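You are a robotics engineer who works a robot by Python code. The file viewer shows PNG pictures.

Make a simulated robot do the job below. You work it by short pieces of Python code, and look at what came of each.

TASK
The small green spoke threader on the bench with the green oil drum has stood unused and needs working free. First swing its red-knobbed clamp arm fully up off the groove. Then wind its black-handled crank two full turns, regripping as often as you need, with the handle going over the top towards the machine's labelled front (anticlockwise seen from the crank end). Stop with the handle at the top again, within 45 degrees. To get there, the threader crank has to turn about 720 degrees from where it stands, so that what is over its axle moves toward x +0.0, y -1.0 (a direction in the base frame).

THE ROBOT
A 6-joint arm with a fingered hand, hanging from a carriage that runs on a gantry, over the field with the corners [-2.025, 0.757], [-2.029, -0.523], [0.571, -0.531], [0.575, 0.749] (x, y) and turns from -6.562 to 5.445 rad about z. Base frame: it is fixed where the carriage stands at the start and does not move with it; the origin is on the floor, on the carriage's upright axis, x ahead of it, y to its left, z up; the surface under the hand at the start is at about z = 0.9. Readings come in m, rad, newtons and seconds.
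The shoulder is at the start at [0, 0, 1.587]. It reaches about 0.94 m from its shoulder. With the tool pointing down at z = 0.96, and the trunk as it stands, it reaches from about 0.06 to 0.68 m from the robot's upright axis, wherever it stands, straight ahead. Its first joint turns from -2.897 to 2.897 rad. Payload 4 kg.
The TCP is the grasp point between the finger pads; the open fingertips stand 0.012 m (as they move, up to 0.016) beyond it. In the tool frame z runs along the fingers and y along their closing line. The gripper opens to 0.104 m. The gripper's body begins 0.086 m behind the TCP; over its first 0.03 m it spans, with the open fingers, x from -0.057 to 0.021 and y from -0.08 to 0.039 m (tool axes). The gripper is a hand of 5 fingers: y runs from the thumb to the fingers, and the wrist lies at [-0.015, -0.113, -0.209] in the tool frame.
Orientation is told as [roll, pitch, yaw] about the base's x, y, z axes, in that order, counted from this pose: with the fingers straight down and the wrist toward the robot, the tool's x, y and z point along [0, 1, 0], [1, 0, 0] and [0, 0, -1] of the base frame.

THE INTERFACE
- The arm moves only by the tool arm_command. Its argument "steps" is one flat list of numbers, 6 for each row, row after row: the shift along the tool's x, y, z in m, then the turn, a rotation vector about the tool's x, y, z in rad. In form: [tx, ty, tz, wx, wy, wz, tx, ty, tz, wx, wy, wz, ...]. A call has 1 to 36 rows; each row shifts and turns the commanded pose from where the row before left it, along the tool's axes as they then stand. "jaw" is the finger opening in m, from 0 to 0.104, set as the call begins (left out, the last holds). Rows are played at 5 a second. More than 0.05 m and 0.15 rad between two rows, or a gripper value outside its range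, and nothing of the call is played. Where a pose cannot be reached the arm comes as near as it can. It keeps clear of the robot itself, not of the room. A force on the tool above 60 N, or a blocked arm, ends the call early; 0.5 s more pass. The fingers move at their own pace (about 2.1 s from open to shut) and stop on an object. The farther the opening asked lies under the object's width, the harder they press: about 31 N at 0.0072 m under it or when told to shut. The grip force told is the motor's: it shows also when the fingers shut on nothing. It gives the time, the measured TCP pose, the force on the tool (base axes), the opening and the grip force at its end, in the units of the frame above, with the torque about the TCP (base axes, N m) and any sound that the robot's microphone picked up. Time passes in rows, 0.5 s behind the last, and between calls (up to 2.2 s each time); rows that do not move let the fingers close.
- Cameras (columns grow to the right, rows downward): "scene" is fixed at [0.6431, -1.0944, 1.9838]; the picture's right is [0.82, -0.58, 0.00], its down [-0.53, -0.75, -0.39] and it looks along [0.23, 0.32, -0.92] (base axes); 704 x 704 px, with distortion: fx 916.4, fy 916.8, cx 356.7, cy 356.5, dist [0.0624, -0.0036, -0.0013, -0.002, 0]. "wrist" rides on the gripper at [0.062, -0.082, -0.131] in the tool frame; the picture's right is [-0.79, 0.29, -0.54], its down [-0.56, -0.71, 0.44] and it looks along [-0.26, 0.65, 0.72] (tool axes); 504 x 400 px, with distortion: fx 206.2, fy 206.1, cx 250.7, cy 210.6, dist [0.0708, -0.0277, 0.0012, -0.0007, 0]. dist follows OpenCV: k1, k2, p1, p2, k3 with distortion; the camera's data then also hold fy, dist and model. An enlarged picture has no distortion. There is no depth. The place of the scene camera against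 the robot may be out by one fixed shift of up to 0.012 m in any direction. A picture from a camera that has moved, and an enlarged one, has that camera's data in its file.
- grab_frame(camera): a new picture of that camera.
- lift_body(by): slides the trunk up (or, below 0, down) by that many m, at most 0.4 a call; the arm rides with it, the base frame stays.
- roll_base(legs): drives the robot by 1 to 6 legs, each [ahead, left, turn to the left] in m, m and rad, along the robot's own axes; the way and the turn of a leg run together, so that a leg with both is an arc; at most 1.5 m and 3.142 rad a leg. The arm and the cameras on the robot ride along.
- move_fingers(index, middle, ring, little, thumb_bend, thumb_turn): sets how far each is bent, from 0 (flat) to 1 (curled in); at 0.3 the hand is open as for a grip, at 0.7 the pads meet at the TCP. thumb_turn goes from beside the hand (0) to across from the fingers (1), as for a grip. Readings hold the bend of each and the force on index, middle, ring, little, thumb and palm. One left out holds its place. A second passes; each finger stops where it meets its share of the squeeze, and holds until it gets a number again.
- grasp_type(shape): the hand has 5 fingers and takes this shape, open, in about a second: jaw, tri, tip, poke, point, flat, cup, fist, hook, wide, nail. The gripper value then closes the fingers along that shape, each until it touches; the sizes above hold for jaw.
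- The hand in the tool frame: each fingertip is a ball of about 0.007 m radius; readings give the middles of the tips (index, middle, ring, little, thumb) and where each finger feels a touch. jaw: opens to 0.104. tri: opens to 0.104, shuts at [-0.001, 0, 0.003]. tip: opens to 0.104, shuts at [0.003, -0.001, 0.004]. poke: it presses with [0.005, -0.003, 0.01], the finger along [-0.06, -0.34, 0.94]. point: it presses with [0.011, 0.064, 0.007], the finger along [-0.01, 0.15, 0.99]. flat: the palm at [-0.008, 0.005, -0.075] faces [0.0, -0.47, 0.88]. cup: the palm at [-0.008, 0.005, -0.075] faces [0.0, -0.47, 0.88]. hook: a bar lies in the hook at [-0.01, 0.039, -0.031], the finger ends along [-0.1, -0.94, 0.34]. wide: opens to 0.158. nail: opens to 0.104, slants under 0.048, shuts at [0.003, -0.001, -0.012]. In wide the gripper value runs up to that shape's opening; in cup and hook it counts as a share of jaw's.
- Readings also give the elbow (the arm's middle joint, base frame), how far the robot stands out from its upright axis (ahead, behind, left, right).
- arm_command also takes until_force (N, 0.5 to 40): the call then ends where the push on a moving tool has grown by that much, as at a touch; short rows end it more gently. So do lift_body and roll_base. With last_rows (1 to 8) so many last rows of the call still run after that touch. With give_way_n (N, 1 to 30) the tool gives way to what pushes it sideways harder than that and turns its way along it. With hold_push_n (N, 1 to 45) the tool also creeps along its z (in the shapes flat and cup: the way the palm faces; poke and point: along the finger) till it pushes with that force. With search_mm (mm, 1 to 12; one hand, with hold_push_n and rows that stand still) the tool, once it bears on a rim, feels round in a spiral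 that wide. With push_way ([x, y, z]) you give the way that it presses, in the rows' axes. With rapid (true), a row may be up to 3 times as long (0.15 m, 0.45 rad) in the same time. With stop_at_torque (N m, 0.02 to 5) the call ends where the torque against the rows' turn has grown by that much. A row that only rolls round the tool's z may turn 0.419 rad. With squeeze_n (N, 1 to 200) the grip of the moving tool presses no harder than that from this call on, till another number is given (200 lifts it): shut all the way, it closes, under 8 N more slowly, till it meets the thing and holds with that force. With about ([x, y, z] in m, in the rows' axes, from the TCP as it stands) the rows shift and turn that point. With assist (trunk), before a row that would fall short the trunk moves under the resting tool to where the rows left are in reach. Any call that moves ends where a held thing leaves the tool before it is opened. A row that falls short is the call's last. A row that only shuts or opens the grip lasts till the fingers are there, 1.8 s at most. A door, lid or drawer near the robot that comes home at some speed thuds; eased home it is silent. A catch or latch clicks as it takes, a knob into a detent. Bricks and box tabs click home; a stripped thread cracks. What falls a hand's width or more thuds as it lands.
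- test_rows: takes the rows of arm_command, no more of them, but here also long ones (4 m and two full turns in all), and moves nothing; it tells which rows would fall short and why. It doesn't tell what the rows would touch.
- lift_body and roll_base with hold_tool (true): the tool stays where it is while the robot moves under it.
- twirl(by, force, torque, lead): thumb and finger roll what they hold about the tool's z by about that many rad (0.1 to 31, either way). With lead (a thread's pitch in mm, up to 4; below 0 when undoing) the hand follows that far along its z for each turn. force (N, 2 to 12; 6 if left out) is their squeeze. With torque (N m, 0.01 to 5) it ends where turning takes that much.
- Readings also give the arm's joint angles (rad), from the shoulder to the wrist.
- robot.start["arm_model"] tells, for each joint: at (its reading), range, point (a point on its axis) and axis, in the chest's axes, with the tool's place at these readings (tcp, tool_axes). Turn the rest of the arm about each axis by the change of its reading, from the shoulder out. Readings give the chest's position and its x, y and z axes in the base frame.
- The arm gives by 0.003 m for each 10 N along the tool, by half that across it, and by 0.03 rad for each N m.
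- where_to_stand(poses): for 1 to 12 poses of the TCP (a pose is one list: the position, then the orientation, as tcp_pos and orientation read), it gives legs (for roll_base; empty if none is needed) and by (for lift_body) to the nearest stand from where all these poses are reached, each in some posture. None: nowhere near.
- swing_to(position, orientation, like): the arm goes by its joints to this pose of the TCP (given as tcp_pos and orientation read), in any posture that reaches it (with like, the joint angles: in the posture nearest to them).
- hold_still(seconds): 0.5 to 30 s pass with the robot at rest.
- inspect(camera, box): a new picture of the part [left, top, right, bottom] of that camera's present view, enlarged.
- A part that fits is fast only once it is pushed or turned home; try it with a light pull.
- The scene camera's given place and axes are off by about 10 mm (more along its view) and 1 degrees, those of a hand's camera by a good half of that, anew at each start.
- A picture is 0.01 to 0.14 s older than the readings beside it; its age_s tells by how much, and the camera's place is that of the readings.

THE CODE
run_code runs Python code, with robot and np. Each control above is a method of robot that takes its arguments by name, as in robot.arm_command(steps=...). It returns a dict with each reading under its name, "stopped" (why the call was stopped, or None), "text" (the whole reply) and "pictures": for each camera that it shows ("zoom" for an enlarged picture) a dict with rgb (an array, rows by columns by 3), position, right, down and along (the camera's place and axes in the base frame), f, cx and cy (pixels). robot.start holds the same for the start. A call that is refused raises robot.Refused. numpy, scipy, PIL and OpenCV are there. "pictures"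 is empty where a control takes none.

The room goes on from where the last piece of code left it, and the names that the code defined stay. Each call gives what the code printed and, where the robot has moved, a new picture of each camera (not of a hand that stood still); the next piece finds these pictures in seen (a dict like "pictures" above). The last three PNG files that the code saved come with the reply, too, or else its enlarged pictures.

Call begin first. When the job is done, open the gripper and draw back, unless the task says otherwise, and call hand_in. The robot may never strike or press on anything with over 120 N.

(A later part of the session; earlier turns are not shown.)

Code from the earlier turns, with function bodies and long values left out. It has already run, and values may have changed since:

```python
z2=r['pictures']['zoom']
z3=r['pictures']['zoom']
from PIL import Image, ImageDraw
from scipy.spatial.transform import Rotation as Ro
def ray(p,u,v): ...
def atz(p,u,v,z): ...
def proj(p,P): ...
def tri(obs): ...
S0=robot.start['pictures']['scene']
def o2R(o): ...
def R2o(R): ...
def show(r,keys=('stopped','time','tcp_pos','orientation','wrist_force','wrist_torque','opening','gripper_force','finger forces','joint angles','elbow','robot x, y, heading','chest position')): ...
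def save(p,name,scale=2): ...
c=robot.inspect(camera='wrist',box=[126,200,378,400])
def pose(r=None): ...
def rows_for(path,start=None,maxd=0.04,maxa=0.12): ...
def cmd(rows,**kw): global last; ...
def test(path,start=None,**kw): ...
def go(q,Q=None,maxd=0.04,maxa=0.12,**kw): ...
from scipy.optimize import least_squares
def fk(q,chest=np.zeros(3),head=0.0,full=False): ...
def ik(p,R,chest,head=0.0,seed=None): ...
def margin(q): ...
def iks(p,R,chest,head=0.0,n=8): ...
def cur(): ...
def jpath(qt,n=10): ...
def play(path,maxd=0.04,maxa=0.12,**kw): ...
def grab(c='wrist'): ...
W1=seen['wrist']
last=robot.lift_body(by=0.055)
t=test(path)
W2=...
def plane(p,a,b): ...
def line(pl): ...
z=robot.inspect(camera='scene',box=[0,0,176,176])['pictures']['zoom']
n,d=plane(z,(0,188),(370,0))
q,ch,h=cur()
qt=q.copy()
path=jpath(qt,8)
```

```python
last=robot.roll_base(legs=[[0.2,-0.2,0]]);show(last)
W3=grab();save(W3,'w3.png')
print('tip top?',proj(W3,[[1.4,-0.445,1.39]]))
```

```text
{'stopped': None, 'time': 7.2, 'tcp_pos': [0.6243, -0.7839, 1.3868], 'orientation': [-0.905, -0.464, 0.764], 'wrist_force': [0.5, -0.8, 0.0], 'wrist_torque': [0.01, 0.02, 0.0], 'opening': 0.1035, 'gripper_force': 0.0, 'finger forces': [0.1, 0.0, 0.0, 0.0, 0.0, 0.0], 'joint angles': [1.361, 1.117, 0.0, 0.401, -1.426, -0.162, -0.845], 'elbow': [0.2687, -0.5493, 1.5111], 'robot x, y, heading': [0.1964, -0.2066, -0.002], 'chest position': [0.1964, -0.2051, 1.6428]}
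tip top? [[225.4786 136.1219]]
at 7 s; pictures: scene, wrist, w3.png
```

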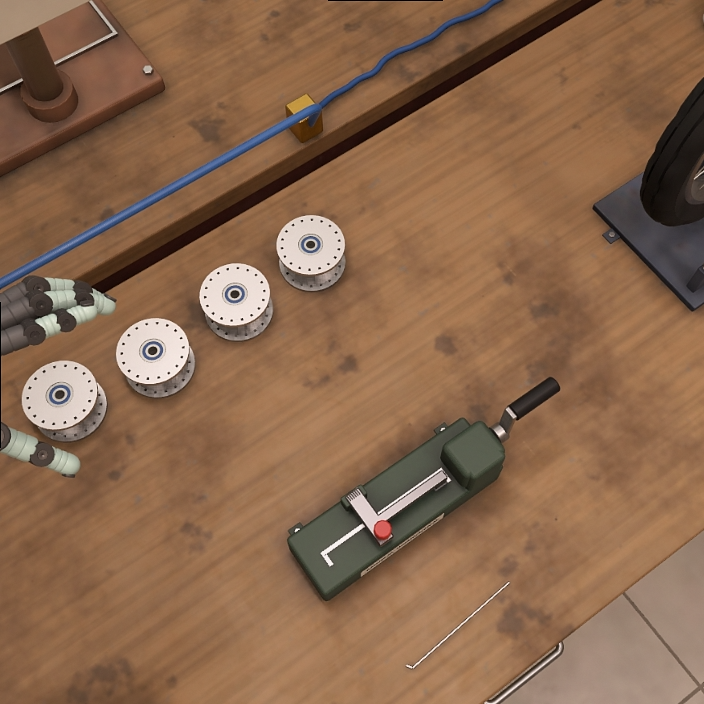

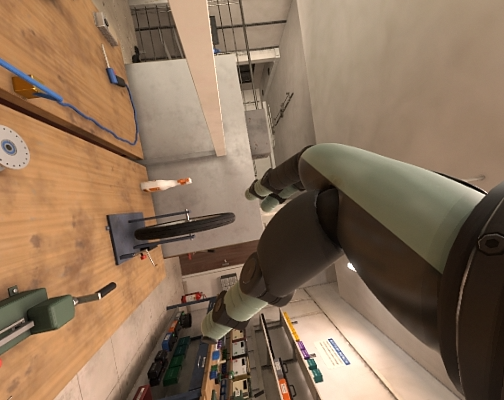

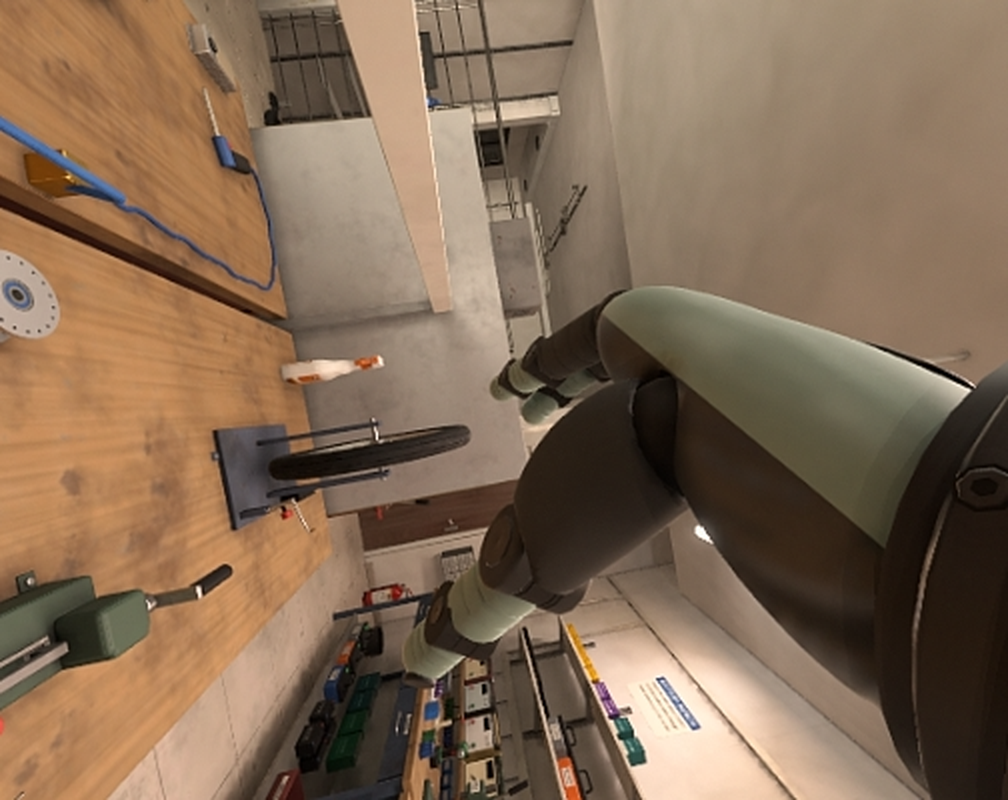

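```python
print(ray(W1,358,0),ray(W1,265,163),ray(W3,482,178))
line([plane(W2,(223,190),(118,0)),plane(W3,(216,156),(168,0))])
line([plane(W2,(231,189),(228,0)),plane(W3,(225,155),(207,0))])
print(tri([(W2,231,189),(W3,225,155)]))
zz=robot.inspect(camera='wrist',box=[0,250,150,370])['pictures']['zoom']
Z3=zz
print(zz['rgb'].shape)
```

```text
(array([ 0.2794, -0.5082,  1.3782]), array([ 0.7368, -0.1573,  0.6576])) (array([ 0.2794, -0.5082,  1.3782]), array([ 0.9719, -0.2057,  0.1144])) (array([ 0.463 , -0.7425,  1.3764]), array([ 0.6187, -0.0496,  0.7841]))
[[0.0135 0.3291 0.9442]
 [0.0159 0.1247 0.9921]]
0.6 [-0.4354  1.3356]
1.0 [-0.4322  1.3288]
[[ 0.0118 -0.1524  0.9883]
 [ 0.0161 -0.0575  0.9982]]
0.6 [-0.3857  1.3947]
1.0 [-0.4029  1.3873]
(array([ 1.8339, -0.4249,  1.3733]), [0.0007, 0.0007])
(396, 504, 3)
at 7 s; pictures: 034_zoom.png
```

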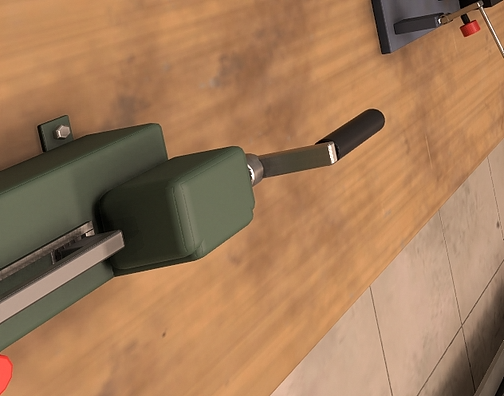

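```python
print('arm top',tri([(z2,408,265),(Z3,333,153)]))
print('handle end',tri([(z2,625,122),(Z3,374,119)]))
print('hub',tri([(z2,352,365),(Z3,255,168)]))
print('bolt',tri([(z2,65,347),(Z3,62,131)]))
print('clamp tip',tri([(z2,72,570),(Z3,122,238)]))
ch=np.array([0.56,-0.52,1.64])
for P in ([0.8,-0.92,1.15],[0.8,-0.92,1.0],[1.03,-0.91,1.15],[1.03,-0.91,1.05],[1.03,-0.91,0.93]):
  for o in ([0,0,-0.8],[0,0,-1.57]):
    print(P,o,[q.round(2).tolist() for q in iks(np.array(P),o2R(o),ch,n=3)])
```

```text
arm top (array([ 0.9799, -0.9108,  1.0325]), [0.0053, 0.0053])
handle end (array([ 1.0433, -0.9105,  1.026 ]), [0.0059, 0.0059])
hub (array([ 0.973 , -0.9111,  0.983 ]), [0.0076, 0.0076])
bolt (array([ 0.9446, -0.8529,  0.8964]), [0.0054, 0.0054])
clamp tip (array([ 0.8956, -0.911 ,  0.9635]), [0.0058, 0.0058])
[0.8, -0.92, 1.15] [0, 0, -0.8] [[1.35, 0.15, 0.0, 1.88, -1.23, -1.23, 0.75]]
[0.8, -0.92, 1.15] [0, 0, -1.57] []
[0.8, -0.92, 1.0] [0, 0, -0.8] [[1.23, 0.02, 0.0, 1.49, -0.4, -0.87, -0.04]]
[0.8, -0.92, 1.0] [0, 0, -1.57] [[0.76, 0.06, 0.0, 1.44, 0.75, -0.88, 0.08]]
[1.03, -0.91, 1.15] [0, 0, -0.8] [[0.66, 0.39, 0.0, 1.47, 0.23, -1.2, -0.11]]
[1.03, -0.91, 1.15] [0, 0, -1.57] [[0.4, 0.66, 0.0, 1.03, 1.32, -0.96, -0.19]]
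[1.03, -0.91, 1.05] [0, 0, -0.8] [[0.68, 0.38, 0.0, 1.17, 0.12, -0.9, 0.0]]
[1.03, -0.91, 1.05] [0, 0, -1.57] [[0.43, 0.62, 0.0, 0.74, 0.93, -0.82, 0.28]]
[1.03, -0.91, 0.93] [0, 0, -0.8] []
[1.03, -0.91, 0.93] [0, 0, -1.57] []
at 7 s; pictures: none, as the robot has not moved
```

```python
x,y,h=last['robot x, y, heading']
last=robot.roll_base(legs=[[0.54-x,-0.515-y,0]]);show(last)
q,ch,h=cur()
qt,e=ik(np.array([0.90,-0.97,1.2]),o2R([0,0,-0.9]),ch,h,seed=[1,0.4,0,1.4,0,-1,0]);print(qt,e)
path=jpath(qt,10)
print([a.round(3) for a,b in path])
t=test(path);print(t['text'])
if 'fall short' not in t['text']:
    r=play(path);show(r)
    W4=grab();save(W4,'w4.png')
```

```text
{'stopped': None, 'time': 10.0, 'tcp_pos': [0.9703, -1.0915, 1.3859], 'orientation': [-0.906, -0.466, 0.759], 'wrist_force': [1.0, 0.0, -1.0], 'wrist_torque': [-0.03, -0.01, 0.01], 'opening': 0.1035, 'gripper_force': 0.2, 'finger forces': [0.1, 0.1, 0.0, 0.0, 0.0, 0.0], 'joint angles': [1.361, 1.117, 0.0, 0.403, -1.426, -0.162, -0.845], 'elbow': [0.6182, -0.8573, 1.5102], 'robot x, y, heading': [0.545, -0.511, -0.005], 'chest position': [0.5448, -0.5114, 1.6427]}
[ 0.9921  0.3444  0.      1.6832 -0.3051 -1.3752  0.2219] 6.123726032850239e-11
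[array([ 0.98 , -1.1  ,  1.347]), array([ 0.983, -1.107,  1.312]), array([ 0.982, -1.109,  1.284]), array([ 0.978, -1.106,  1.26 ]), array([ 0.969, -1.098,  1.242]), array([ 0.959, -1.083,  1.227]), array([ 0.946, -1.063,  1.216]), array([ 0.931, -1.037,  1.208]), array([ 0.916, -1.006,  1.203]), array([ 0.9 , -0.97,  1.2 ])]
every row is in reach
fingertips at the last pose, as now bent (base frame): [[0.944, -1.008, 1.197], [0.929, -1.022, 1.196], [0.912, -1.035, 1.2], [0.891, -1.047, 1.218], [0.863, -0.923, 1.198]]
{'stopped': None, 'time': 14.7, 'tcp_pos': [0.9008, -0.9681, 1.2023], 'orientation': [0.004, 0.0, -0.9], 'wrist_force': [1.4, -0.2, 0.8], 'wrist_torque': [0.0, -0.01, -0.02], 'opening': 0.1035, 'gripper_force': 0.0, 'finger forces': [0.0, 0.0, 0.0, 0.1, 0.0, 0.0], 'joint angles': [0.998, 0.346, 0.0, 1.684, -0.344, -1.377, 0.257], 'elbow': [0.6305, -0.6496, 1.2996], 'robot x, y, heading': [0.5453, -0.5112, -0.005], 'chest position': [0.5451, -0.5116, 1.6427]}
at 15 s; pictures: scene, wrist, w4.png
```

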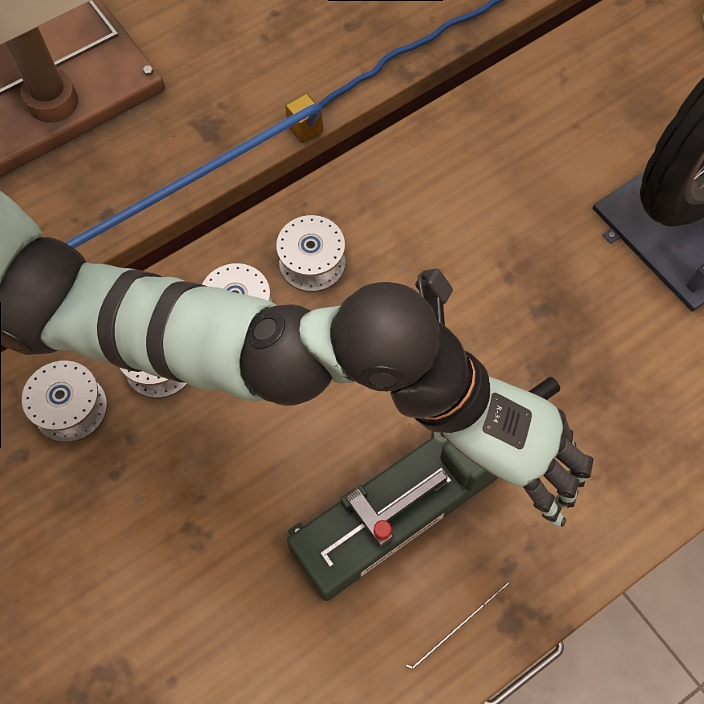

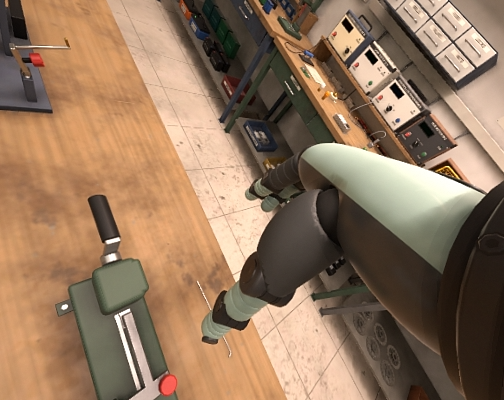

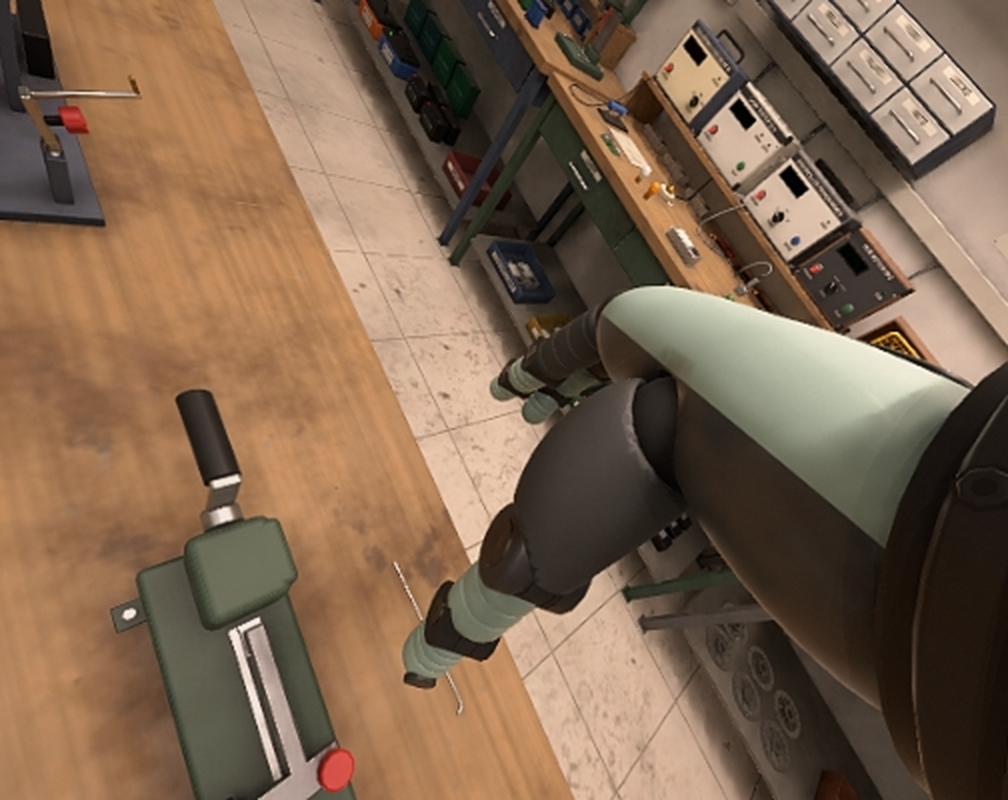

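```python
def zoom_at(P,half=45,cam='wrist',pic=None):
    pic=pic or grab(cam)
    u,v=proj(pic,P)[0];H,W=pic['rgb'].shape[:2]
    hx=half*W/H
    l=int(np.clip(u-hx,0,W-2*hx));t=int(np.clip(v-half,0,H-2*half))
    return robot.inspect(camera=cam,box=[l,t,int(l+2*hx),int(t+2*half)])['pictures']['zoom']
def moveto(p,o,**kw):
    R=o2R(o) if np.size(o)==3 else o
    t=test([(np.array(p,float),R)])['text']
    if 'fall short' in t: print(t); raise Exception('unreach')
    r=go(p,R,**kw);return r
def montage(ps,name,scale=2):
    ims=[Image.fromarray(p['rgb']) for p in ps]
    W=sum(i.width for i in ims);M=Image.new('RGB',(W,max(i.height for i in ims)));x=0
    for i in ims: M.paste(i,(x,0));x+=i.width
    M.resize((int(W*scale),int(M.height*scale)),Image.LANCZOS).save(name)
C4=zoom_at([1.0,-0.91,1.0],55)
r=moveto([0.76,-0.95,1.12],[0,0,-1.0]);show(r)
W5=grab();K5=zoom_at([0.8,-0.905,0.97],50);C5=zoom_at([1.0,-0.91,1.0],45)
save(C4,'c4.png');save(K5,'k5.png');save(C5,'c5.png')
```

```text
{'stopped': None, 'time': 16.2, 'tcp_pos': [0.7586, -0.9516, 1.1184], 'orientation': [-0.001, -0.001, -0.994], 'wrist_force': [1.3, -0.7, 0.0], 'wrist_torque': [0.0, 0.0, -0.01], 'opening': 0.1035, 'gripper_force': 0.1, 'finger forces': [0.0, 0.0, 0.0, 0.1, 0.0, 0.1], 'joint angles': [1.288, 0.077, 0.0, 1.792, -0.503, -1.203, 0.234], 'elbow': [0.5616, -0.5766, 1.2696], 'robot x, y, heading': [0.5453, -0.5112, -0.005], 'chest position': [0.5451, -0.5116, 1.6427]}
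at 16 s; pictures: scene, wrist, c4.png, k5.png, c5.png
```

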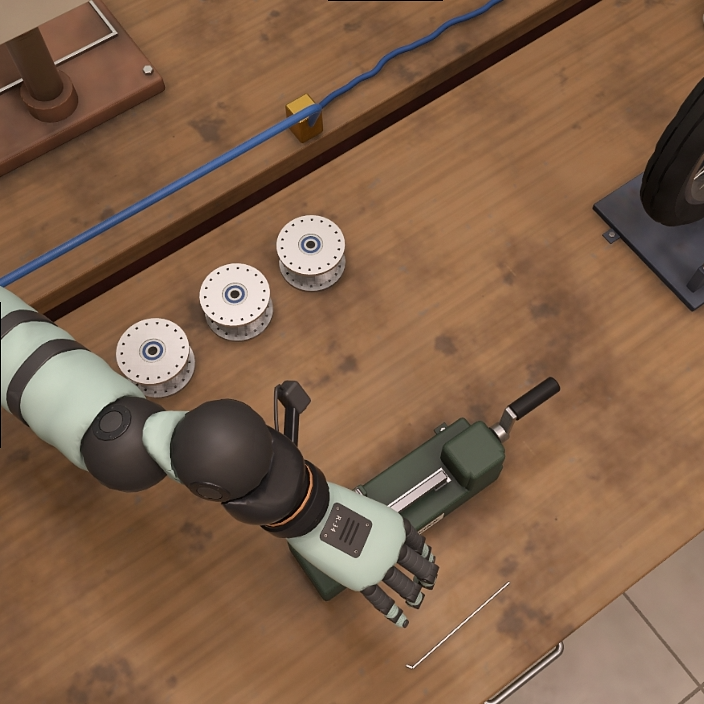

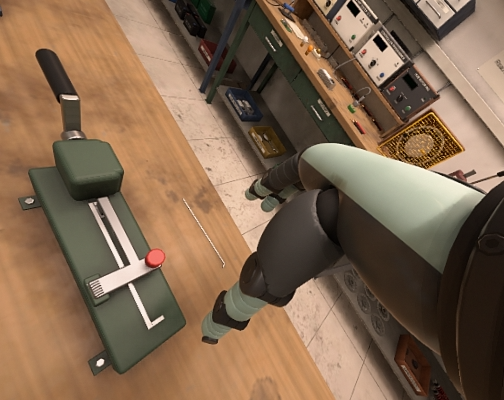

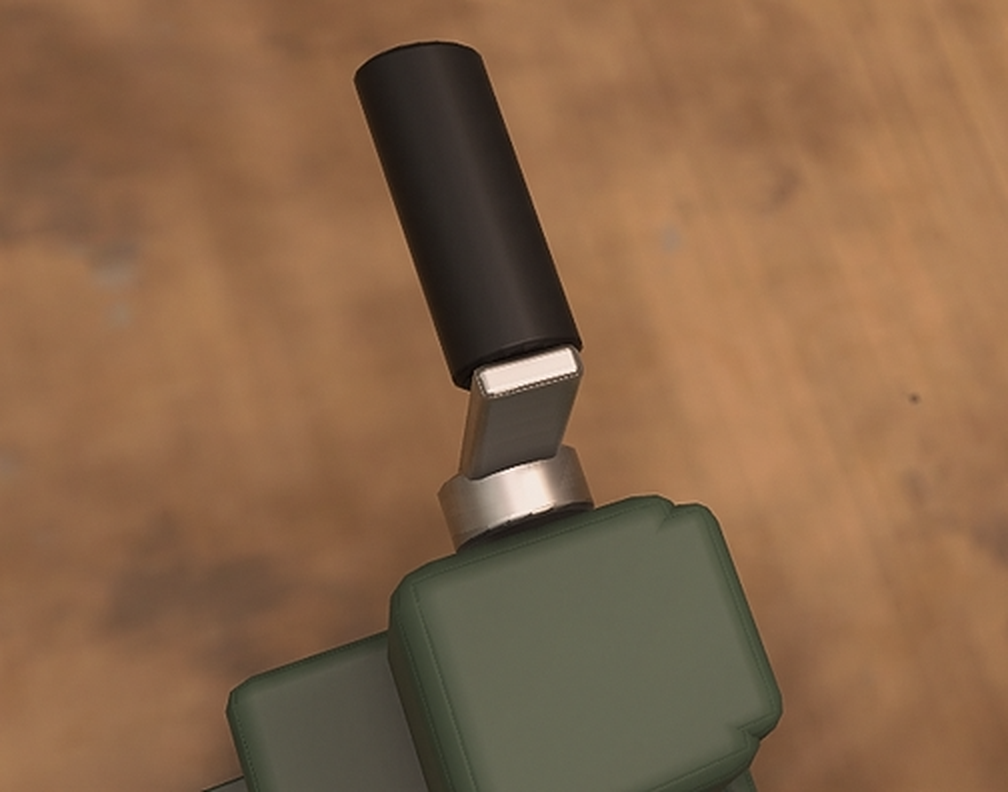

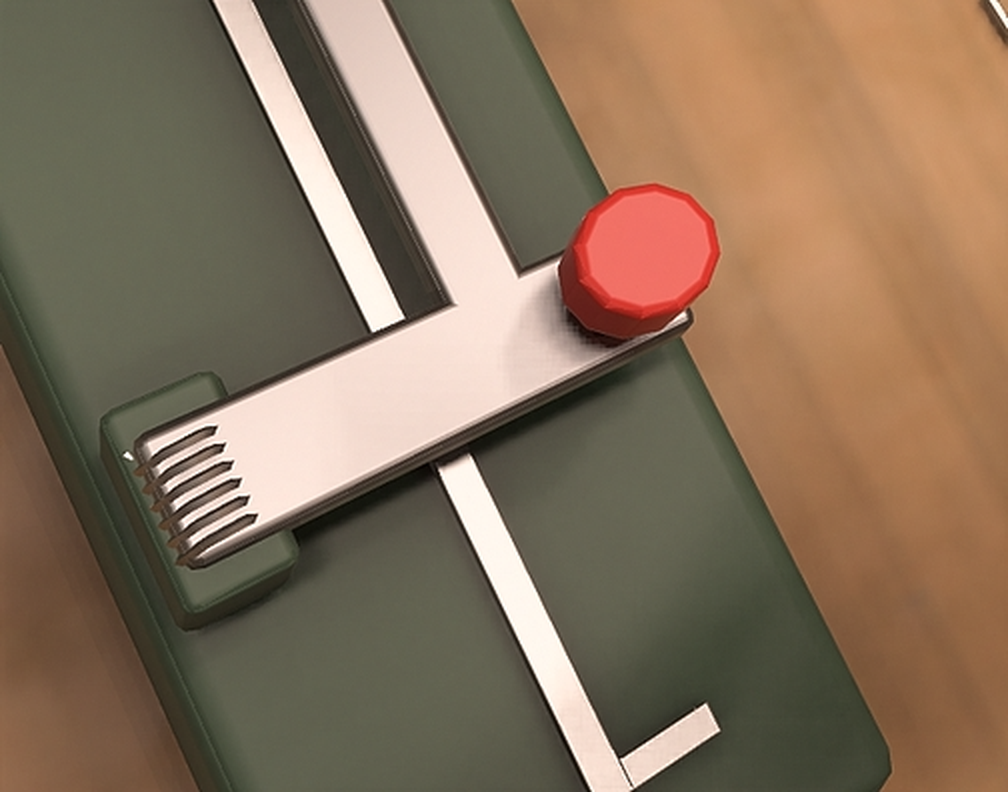

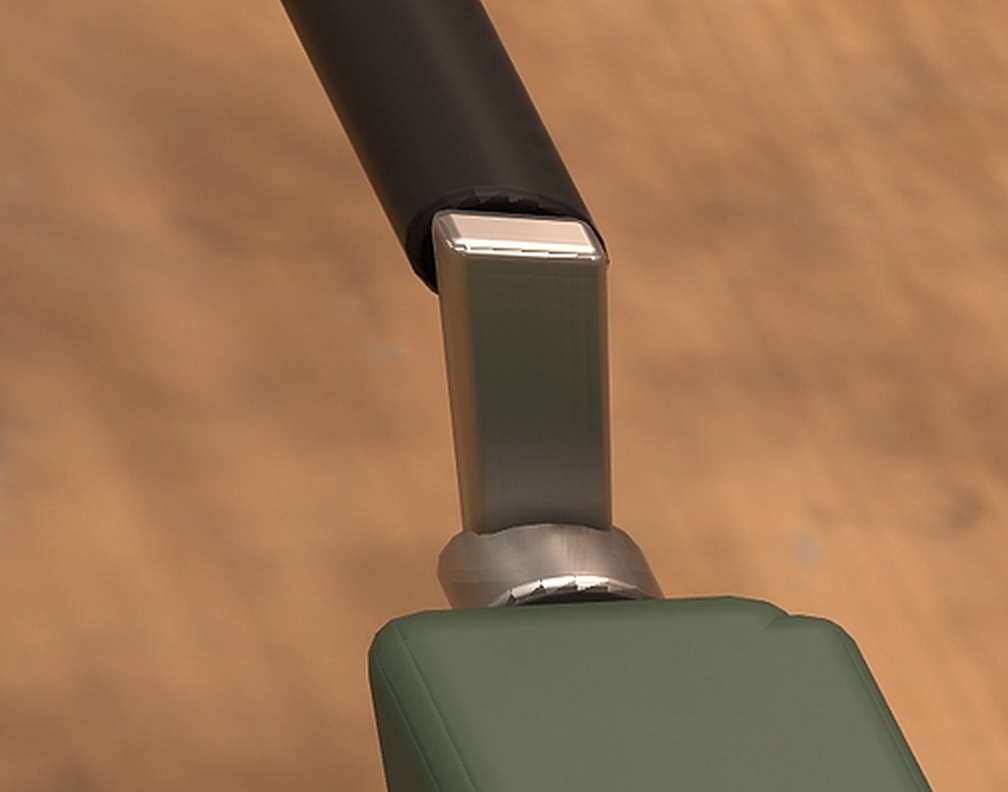

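```python
q,ch,h=cur()
for P,o in (([0.68,-0.98,1.07],[0,0,-0.9]),([0.70,-1.0,1.08],[0,-0.3,-0.8]),([0.92,-0.86,1.12],[0,0,-1.2]),([0.97,-0.84,1.10],[0,0,-1.3])):
    print(ik(np.array(P),o2R(o),ch,h,q))
r=moveto([0.70,-1.0,1.08],[0,-0.3,-0.8]);show(r)
W6=grab();K6=zoom_at([0.8,-0.905,0.97],45);C6=zoom_at([1.0,-0.91,1.0],40)
save(K6,'k6.png');save(C6,'c6.png')
```

```text
(array([ 1.578 ,  0.1322,  0.    ,  1.5774, -0.8237, -1.0265,  0.1694]), np.float64(9.527462853036815e-15))
(array([ 1.6591,  0.1032,  0.    ,  1.5055, -0.8857, -0.6493,  0.0362]), np.float64(1.0324698952957672e-12))
(array([ 0.4827,  0.2174,  0.    ,  1.6461,  1.089 , -1.1108, -0.4389]), np.float64(6.61114797522971e-09))
(array([ 0.3629,  0.3228,  0.    ,  1.4221,  1.1519, -1.0134, -0.2659]), np.float64(1.122988377232864e-08))
{'stopped': None, 'time': 17.3, 'tcp_pos': [0.6994, -1.0001, 1.0812], 'orientation': [-0.004, -0.296, -0.805], 'wrist_force': [0.6, 0.1, 0.1], 'wrist_torque': [0.0, -0.04, -0.03], 'opening': 0.1035, 'gripper_force': 0.1, 'finger forces': [0.0, 0.0, 0.0, 0.1, 0.1, 0.1], 'joint angles': [1.651, 0.101, 0.0, 1.513, -0.869, -0.658, 0.037], 'elbow': [0.5358, -0.5847, 1.272], 'robot x, y, heading': [0.5453, -0.5112, -0.005], 'chest position': [0.5452, -0.5116, 1.6427]}
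at 17 s; pictures: scene, wrist, k6.png, c6.png
```

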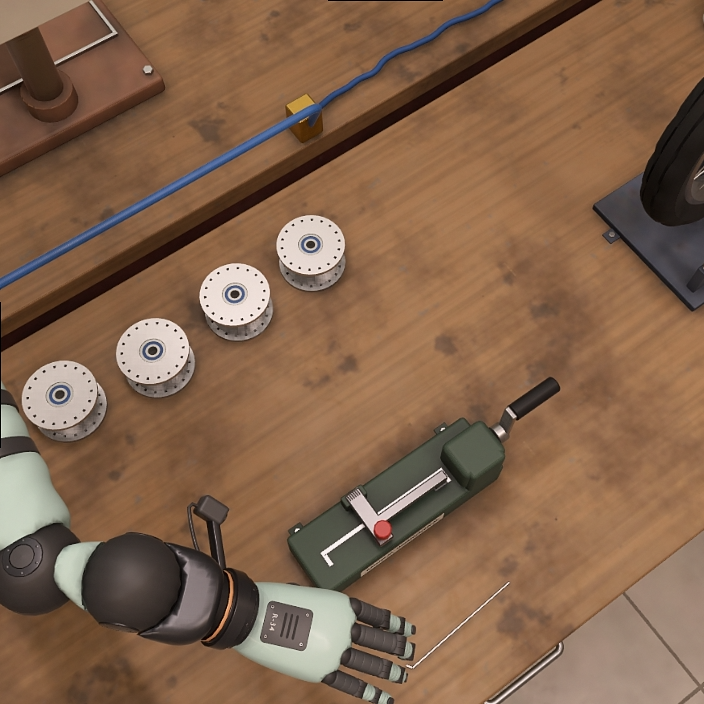

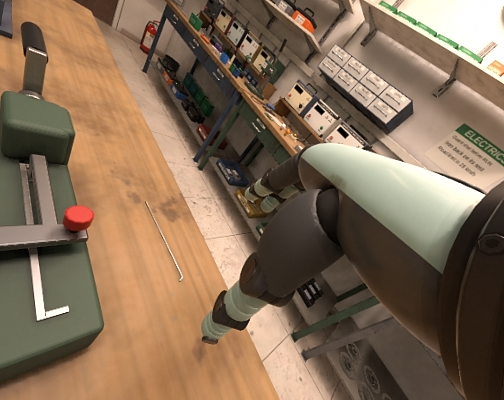

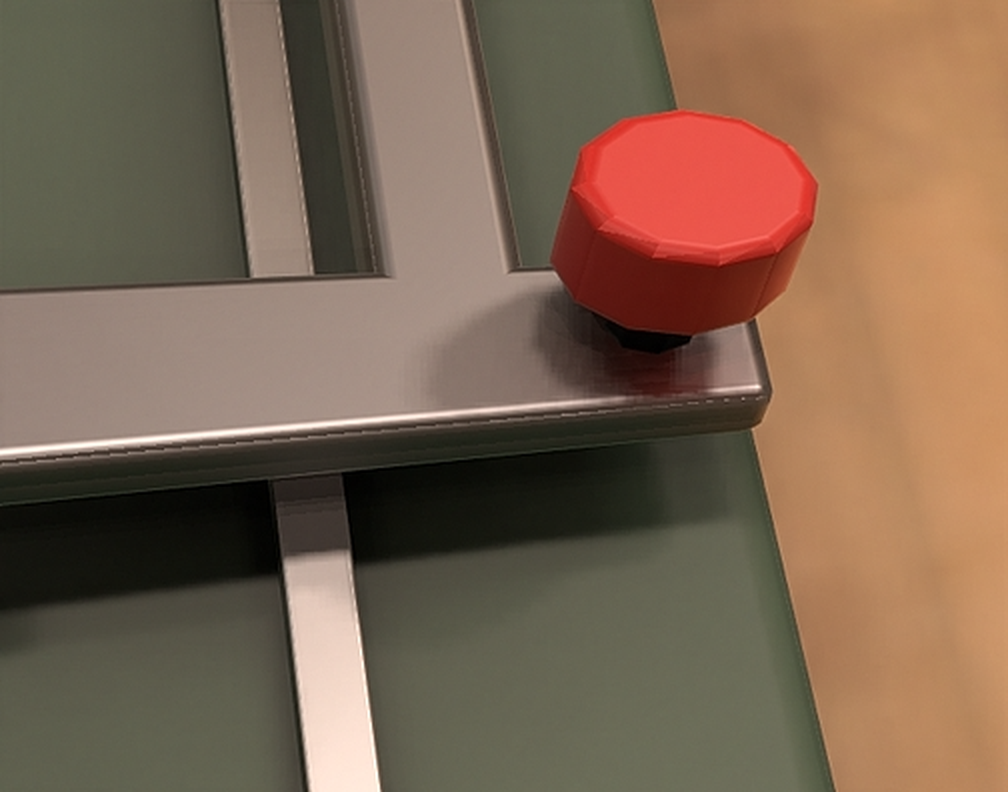

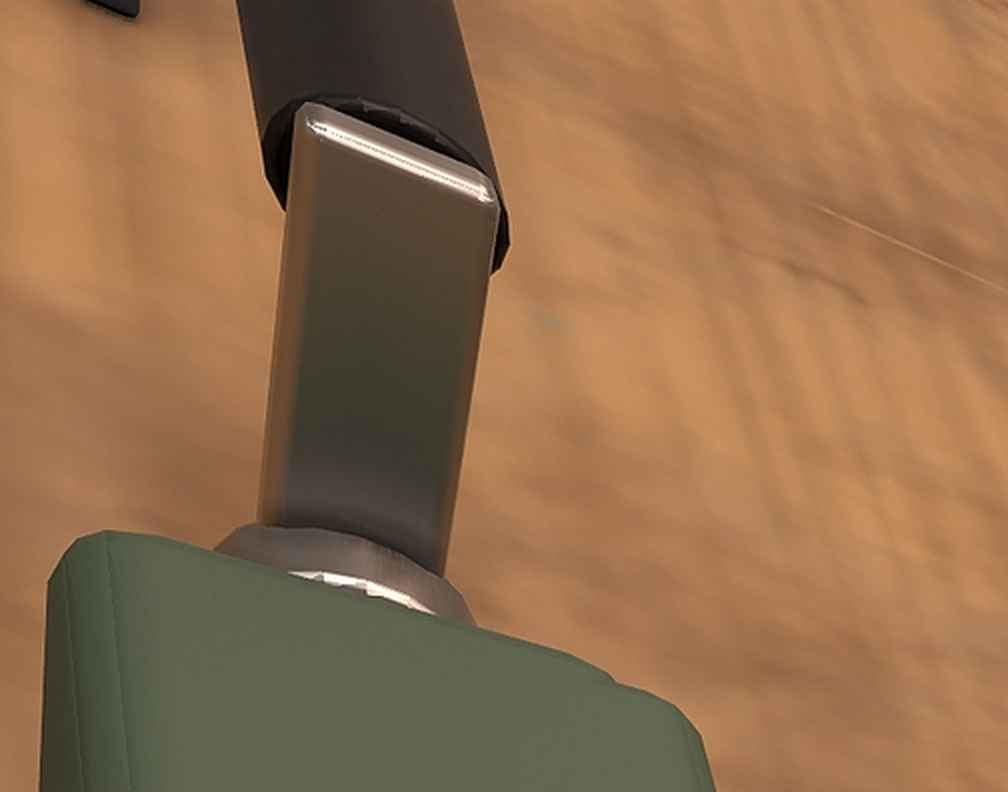

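```python
r=moveto([0.76,-0.95,1.13],[0,0,-1.0])
r=moveto([0.92,-0.87,1.12],[0,0,-1.1])
q,ch,h=cur()
print(ik(np.array([0.93,-0.80,1.05]),o2R([0,-0.3,-1.1]),ch,h,q))
r=moveto([0.93,-0.80,1.06],[0,-0.3,-1.1]);show(r)
W7=grab();C7=zoom_at([1.0,-0.91,0.985],60)
save(C7,'c7.png');save(W7,'w7.png')
```

```text
(array([ 0.2767, -0.0366,  0.    ,  1.5681,  0.7983, -0.5978,  0.0346]), np.float64(4.375442492257381e-11))
{'stopped': None, 'time': 21.1, 'tcp_pos': [0.9289, -0.8013, 1.0609], 'orientation': [0.003, -0.301, -1.1], 'wrist_force': [0.2, 0.5, 0.1], 'wrist_torque': [0.02, -0.03, 0.01], 'opening': 0.1036, 'gripper_force': 0.0, 'finger forces': [0.1, 0.0, 0.0, 0.1, 0.0, 0.0], 'joint angles': [0.281, -0.038, 0.0, 1.606, 0.812, -0.62, 0.005], 'elbow': [0.5674, -0.5195, 1.2662], 'robot x, y, heading': [0.5453, -0.5112, -0.005], 'chest position': [0.5452, -0.5117, 1.6428]}
at 21 s; pictures: scene, wrist, c7.png, w7.png
```

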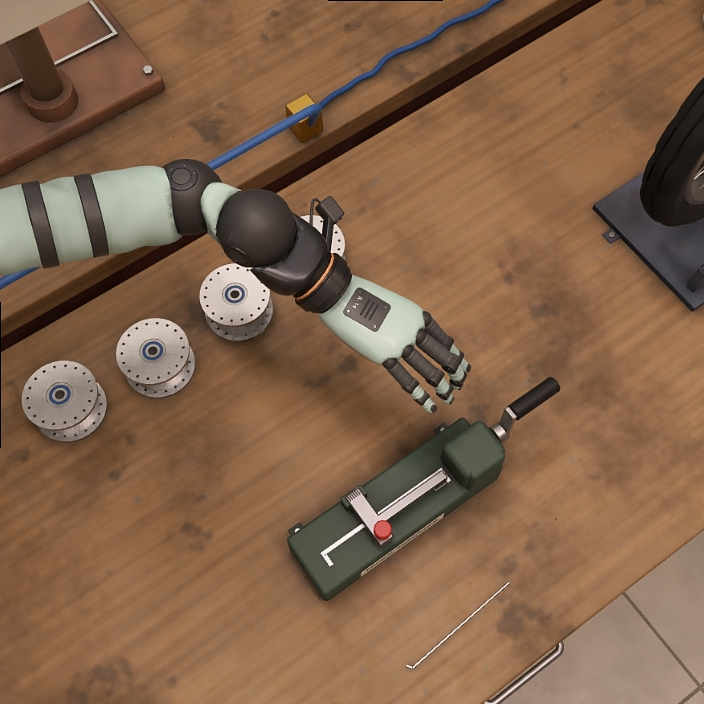

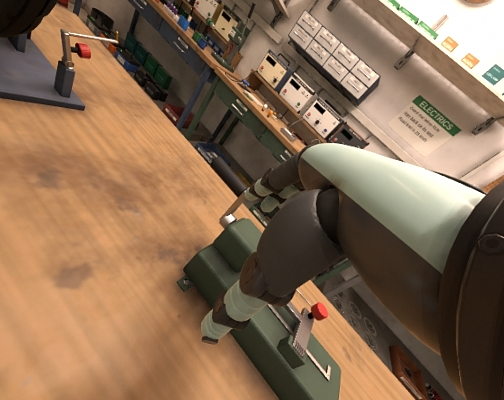

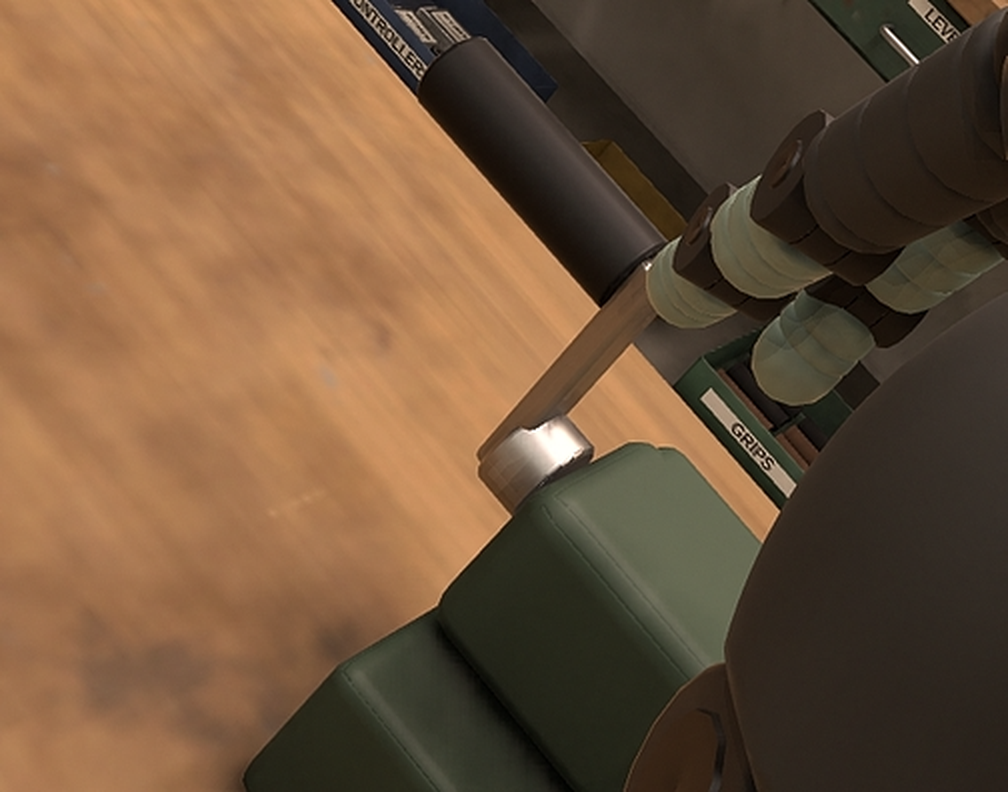

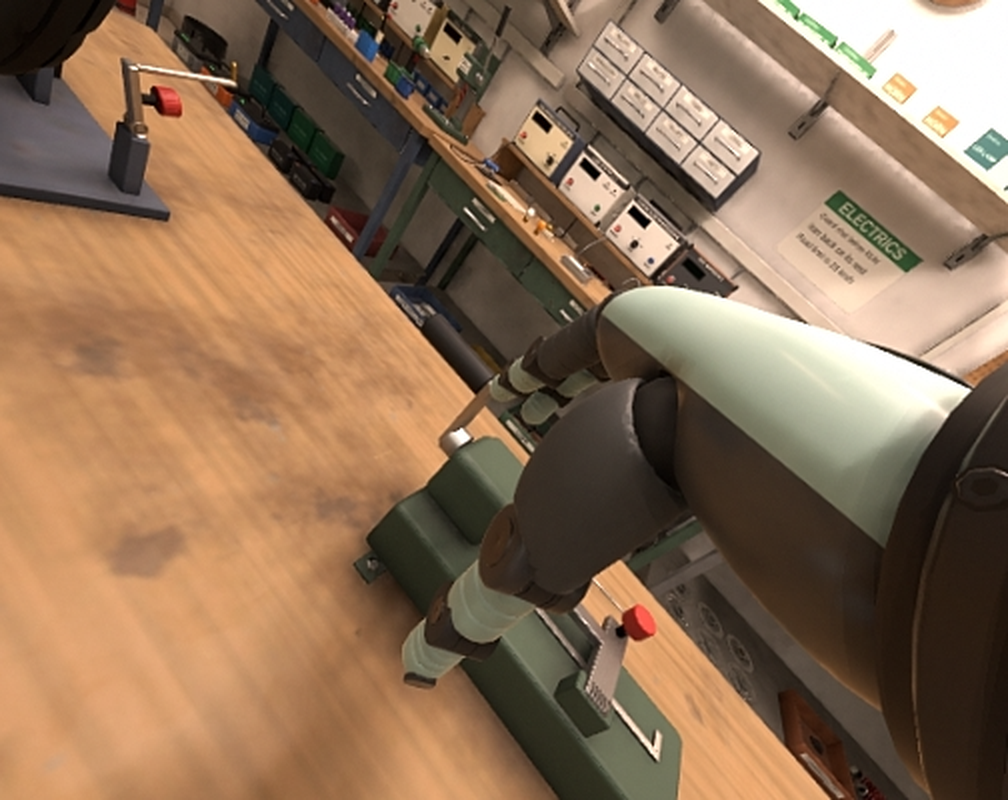

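```python
K7=robot.inspect(camera='wrist',box=[255,290,368,380])['pictures']['zoom'];save(K7,'k7.png')
print(K7['rgb'].shape,K5['rgb'].shape,{k:v for k,v in K7.items() if k!='rgb'})
```

```text
(396, 504, 3) (396, 504, 3) {'position': array([ 0.9295, -0.6677,  1.1605]), 'right': array([-0.6519, -0.46  ,  0.6028]), 'down': array([-0.7436,  0.2323, -0.627 ]), 'along': array([ 0.1482, -0.857 , -0.4935]), 'f': 943.8, 'cx': -19.5, 'cy': -353.6, 'age_s': 0.046}
at 21 s; pictures: k7.png
```

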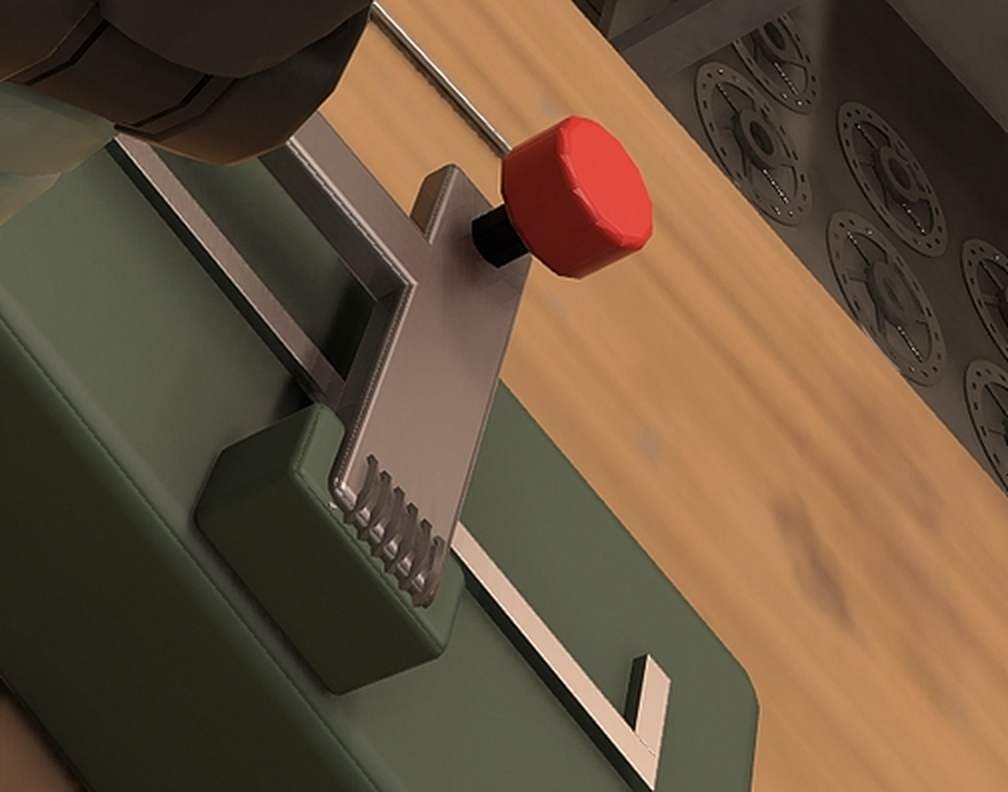

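```python
def h2(u,v): return ((u+.5)/2-.5,(v+.5)/2-.5)
OB={
'knobtop':[(z3,426,402),(K5,*h2(647,246)),(K6,*h2(696,183)),(K7,*h2(605,183))],
'T1':[(z3,400,324),(K5,*h2(455,306)),(K6,*h2(392,277)),(K7,*h2(415,286))],
'T2':[(K5,*h2(521,273)),(K6,*h2(509,271)),(K7,*h2(430,243))],
'back+x':[(z3,286,164),(K5,*h2(140,440)),(K7,*h2(335,484))],
'back-x':[(z3,208,214),(K5,*h2(198,566)),(K7,*h2(425,603))],
'L1':[(z3,118,626),(K5,*h2(720,729)),(K7,*h2(670,679))],
'L2':[(z3,137,609),(K5,*h2(707,703)),(K7,*h2(649,654))],
'armtop':[(z2,408,265),(C4,*h2(527,369)),(C5,*h2(520,231)),(C6,*h2(400,150)),(Z3,333,153)],
'hend':[(z2,625,122),(C4,*h2(419,66)),(C7,*h2(453,70))],
'front-x':[(z3,413,503),(K5,*h2(690,318)),(K6,*h2(765,390))],
'bolt':[(z2,65,347),(W4,*h2(129,614)),(W5,29,201),(Z3,62,131),(W7,*h2(372,565))],
'spoke':[(S0,509,583),(W4,*h2(396,563)),(W5,185,199),(W6,147,202)],
'block+x-y':[(z3,334,187),(K5,*h2(212,374)),(K7,*h2(320,405))],
}
def isscene(p): return np.linalg.norm(np.array(p['position'])-S0['position'])<1e-3
def corr(p,x):
    c=x[:6] if isscene(p) else x[6:12]
    M=np.stack([p['right'],p['down'],p['along']],1)
    M2=M@Ro.from_rotvec(c[3:]).as_matrix()
    d=dict(p);d.update(position=np.array(p['position'])+M@c[:3],right=M2[:,0],down=M2[:,1],along=M2[:,2]);return d
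def BA(OB):
    names=list(OB)
    X0=np.concatenate([tri(OB[n])[0] for n in names])
    def f(x):
        res=[]
        for i,n in enumerate(names):
            X=x[12+3*i:15+3*i]
            for p,u,v in OB[n]:
                o,d=ray(corr(p,x),u,v);e=(X-o)-d*((X-o)@d);res+=list(e/0.001)
        res+=list(x[:3]/0.01)+list(x[3:6]/0.015)+list(x[6:9]/0.004)+list(x[9:12]/0.008)
        return np.array(res)
    s=least_squares(f,np.r_[np.zeros(12),X0],loss='soft_l1')
    x=s.x;print(x[:12])
    out={}
    for n in names:
        out[n],e=tri([(corr(p,x),u,v) for p,u,v in OB[n]]);print(n,out[n],e)
    return x[:12],out
CX,PTS=BA(OB)
```

```text
[ 0.0017 -0.0064 -0.0065  0.0045  0.0043  0.0061  0.002   0.0031 -0.0004
 -0.002   0.0065  0.0007]
knobtop [ 0.8025 -0.9264  0.9941] [0.0002, 0.0003, 0.0003, 0.0001]
T1 [ 0.8108 -0.9072  0.9687] [0.0003, 0.0004, 0.0001, 0.0001]
T2 [ 0.811  -0.9165  0.9688] [0.0003, 0.0004, 0.0001]
back+x [ 0.8115 -0.8683  0.9679] [0.0003, 0.0004, 0.0001]
back-x [ 0.7933 -0.8679  0.9675] [0.0005, 0.0006, 0.0002]
L1 [ 0.7358 -0.919   0.9477] [0.0004, 0.0005, 0.0002]
L2 [ 0.7405 -0.9187  0.9481] [0.0001, 0.0002, 0.0001]
armtop [ 0.988  -0.9124  1.0355] [0.0004, 0.0006, 0.0003, 0.0002, 0.0003]
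hend [ 1.0517 -0.9128  1.0294] [0.0006, 0.0006, 0.0001]
front-x [ 0.7935 -0.9358  0.9679] [0.0008, 0.0002, 0.0006]
bolt [ 0.9528 -0.8538  0.8992] [0.0004, 0.0009, 0.0004, 0.0001, 0.0005]
spoke [ 0.8998 -1.0481  0.8971] [0.0003, 0.001, 0.0019, 0.0009]
block+x-y [ 0.8165 -0.8777  0.9663] [0.0007, 0.0008, 0.0002]
at 21 s; pictures: none, as the robot has not moved
```

```python
def cray(p,u,v): return ray(corr(p,CX),u,v)
def fitcyl(obs,init):
    def f(x):
        res=[]
        for p,u,v in obs:
            o,d=cray(p,u,v);n=np.cross(d,[1,0,0]);n/=np.linalg.norm(n)
            res.append(abs((np.array([0,x[0],x[1]])-o)@n)-x[2])
        return np.array(res)*1000
    s=least_squares(f,init);print(s.x,s.fun.round(2));return s.x
hub=fitcyl([(C7,*h2(566,420)),(C7,*h2(590,448)),(C7,*h2(480,476)),(C7,*h2(508,511)),(C4,*h2(439,496)),(C4,*h2(455,545)),(C4,*h2(575,452)),(C4,*h2(592,500)),(z2,305,336),(z2,340,313),(z2,368,415),(z2,398,395)],[-0.912,0.975,0.012])
hd=fitcyl([(C7,*h2(488,40)),(C7,*h2(665,240)),(C7,*h2(420,100)),(C7,*h2(598,305)),(C4,*h2(356,85)),(C4,*h2(453,380)),(C4,*h2(483,60)),(C4,*h2(582,345)),(z2,392,229),(z2,598,87),(z2,445,301),(z2,651,156)],[-0.912,1.03,0.01])
def aty(p,u,v,y):
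    o,d=cray(p,u,v);return o+d*(y-o[1])/d[1]
def catz(p,u,v,z):
    o,d=cray(p,u,v);return o+d*(z-o[2])/d[2]
print('handle start',catz(C4,*h2(455,385),hd[1]),catz(C4,*h2(582,348),hd[1]),'end',catz(C4,*h2(355,80),hd[1]),catz(C4,*h2(482,55),hd[1]))
print('hub x',catz(C4,*h2(438,492),hub[1]),catz(C4,*h2(457,550),hub[1]))
print('knob d',catz(K5,*h2(575,246),0.993),catz(K5,*h2(720,250),0.993))
print('knob bottom',aty(K7,*h2(502,195),-0.9264),aty(K7,*h2(565,277),-0.9264))
print('housing',catz(C4,*h2(410,575),0.995),catz(C4,*h2(715,507),0.995))
```

```text
[-0.9127  0.9788  0.0115] [ 0.01 -0.   -0.32 -0.08  0.44  0.45 -0.18 -0.14 -0.12 -0.46  0.06  0.34]
[-0.9125  1.0295  0.0097] [ 0.13 -0.19 -0.21  0.09 -0.04  0.22  0.18 -0.18  0.26 -0.34 -0.12  0.2 ]
handle start [ 0.9911 -0.9026  1.0295] [ 0.9917 -0.9221  1.0295] end [ 1.0514 -0.9029  1.0295] [ 1.0528 -0.9227  1.0295]
hub x [ 0.9873 -0.9007  0.9788] [ 0.9751 -0.9007  0.9788]
knob d [ 0.807  -0.9186  0.993 ] [ 0.7977 -0.9358  0.993 ]
knob bottom [ 0.8079 -0.9264  0.9781] [ 0.7927 -0.9264  0.9771]
housing [ 0.9697 -0.8915  0.995 ] [ 0.9634 -0.941   0.995 ]
at 21 s; pictures: none, as the robot has not moved
```

```python
Cz=c['pictures']['zoom']
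top=[(150,395),(175,330),(215,272),(260,240),(310,230),(360,243),(410,300),(455,390)]
base=[(10,390),(30,335),(70,285),(130,250)]
def f(x):
    return [np.linalg.norm(catz(Cz,*uv,x[3])[:2]-x[:2])-x[2] for uv in top]+[np.linalg.norm(catz(Cz,*uv,0.895)[:2]-x[:2])-x[2] for uv in base]
s=least_squares(f,[0.25,-0.75,0.1,1.1]);print('drum',s.x,s.fun.round(3))
HG=np.array([0.8025,-0.8718,0.9642]);KN=np.array([0.8025,-0.9264,0.9875])
def Rx(a): return Ro.from_euler('x',a).as_matrix()
def clamp_pose(th,Rg,Pg=KN): return HG+Rx(-th)@(Pg-HG),Rx(-th)@Rg
for cx in (0.25,0.35,0.45):
 for cz in (1.64,1.55):
  for roll0,yaw in ((0.0,0),(0.4,0),(0.4,-0.3)):
    Rg=Rx(roll0)@o2R([0,0,yaw]);qq=np.array([1,0.5,0,1,-0.8,-0.9,0]);out=[]
    for th in np.linspace(0,2.0,6):
        qq,e=ik(*clamp_pose(th,Rg),[cx,-0.515,cz],0,qq);el=fk(qq,[cx,-0.515,cz],0,True)[2][3]
        out.append((round(margin(qq),2) if e<1e-3 else 'X',round(el[1],2)))
    print(cx,cz,roll0,yaw,' '.join(f'{a}/{b}' for a,b in out))
```

```text
drum [ 0.2231 -0.7064  0.0938  1.1335] [-0.001  0.     0.001  0.    -0.001  0.001 -0.003  0.002 -0.     0.001
 -0.001  0.001]
0.25 1.64 0.0 0 X/-0.74 0.36/-0.68 0.66/-0.61 X/-0.58 X/-0.56 X/-0.56
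0.25 1.64 0.4 0 X/-0.76 X/-0.74 0.66/-0.66 0.77/-0.59 X/-0.57 X/-0.55
0.25 1.64 0.4 -0.3 X/-0.75 X/-0.72 0.72/-0.63 0.59/-0.58 X/-0.56 X/-0.55
0.25 1.55 0.0 0 X/-0.76 0.97/-0.66 1.13/-0.59 0.87/-0.56 X/-0.55 X/-0.55
0.25 1.55 0.4 0 X/-0.78 0.34/-0.75 1.09/-0.64 1.1/-0.58 0.81/-0.55 X/-0.54
0.25 1.55 0.4 -0.3 X/-0.77 0.76/-0.7 1.14/-0.62 0.93/-0.57 0.68/-0.55 X/-0.54
0.35 1.64 0.0 0 X/-0.76 1.01/-0.63 1.15/-0.57 0.93/-0.55 X/-0.55 X/-0.55
0.35 1.64 0.4 0 X/-0.78 0.47/-0.73 1.13/-0.62 1.22/-0.56 0.88/-0.54 X/-0.54
0.35 1.64 0.4 -0.3 X/-0.77 0.81/-0.68 1.18/-0.59 1.05/-0.55 0.56/-0.55 X/-0.54
0.35 1.55 0.0 0 0.58/-0.73 1.05/-0.63 1.04/-0.56 0.94/-0.54 0.68/-0.53 X/-0.54
0.35 1.55 0.4 0 X/-0.81 0.48/-0.72 1.01/-0.62 0.99/-0.55 0.87/-0.53 0.59/-0.53
0.35 1.55 0.4 -0.3 X/-0.8 0.75/-0.68 1.04/-0.59 1.0/-0.54 0.74/-0.53 X/-0.53
0.45 1.64 0.0 0 0.61/-0.72 0.96/-0.6 1.11/-0.53 1.06/-0.52 0.47/-0.54 X/-0.55
0.45 1.64 0.4 0 X/-0.8 0.52/-0.7 0.96/-0.58 1.05/-0.52 1.01/-0.51 X/-0.53
0.45 1.64 0.4 -0.3 X/-0.79 0.75/-0.65 1.1/-0.55 1.05/-0.52 0.8/-0.52 X/-0.53
0.45 1.55 0.0 0 0.26/-0.71 0.72/-0.6 0.8/-0.52 0.9/-0.5 0.79/-0.51 X/-0.53
0.45 1.55 0.4 0 X/-0.83 0.15/-0.7 0.69/-0.59 0.74/-0.51 0.89/-0.5 0.68/-0.51
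0.45 1.55 0.4 -0.3 0.25/-0.77 0.41/-0.66 0.81/-0.55 0.79/-0.51 0.85/-0.51 0.48/-0.52
at 21 s; pictures: none, as the robot has not moved
```

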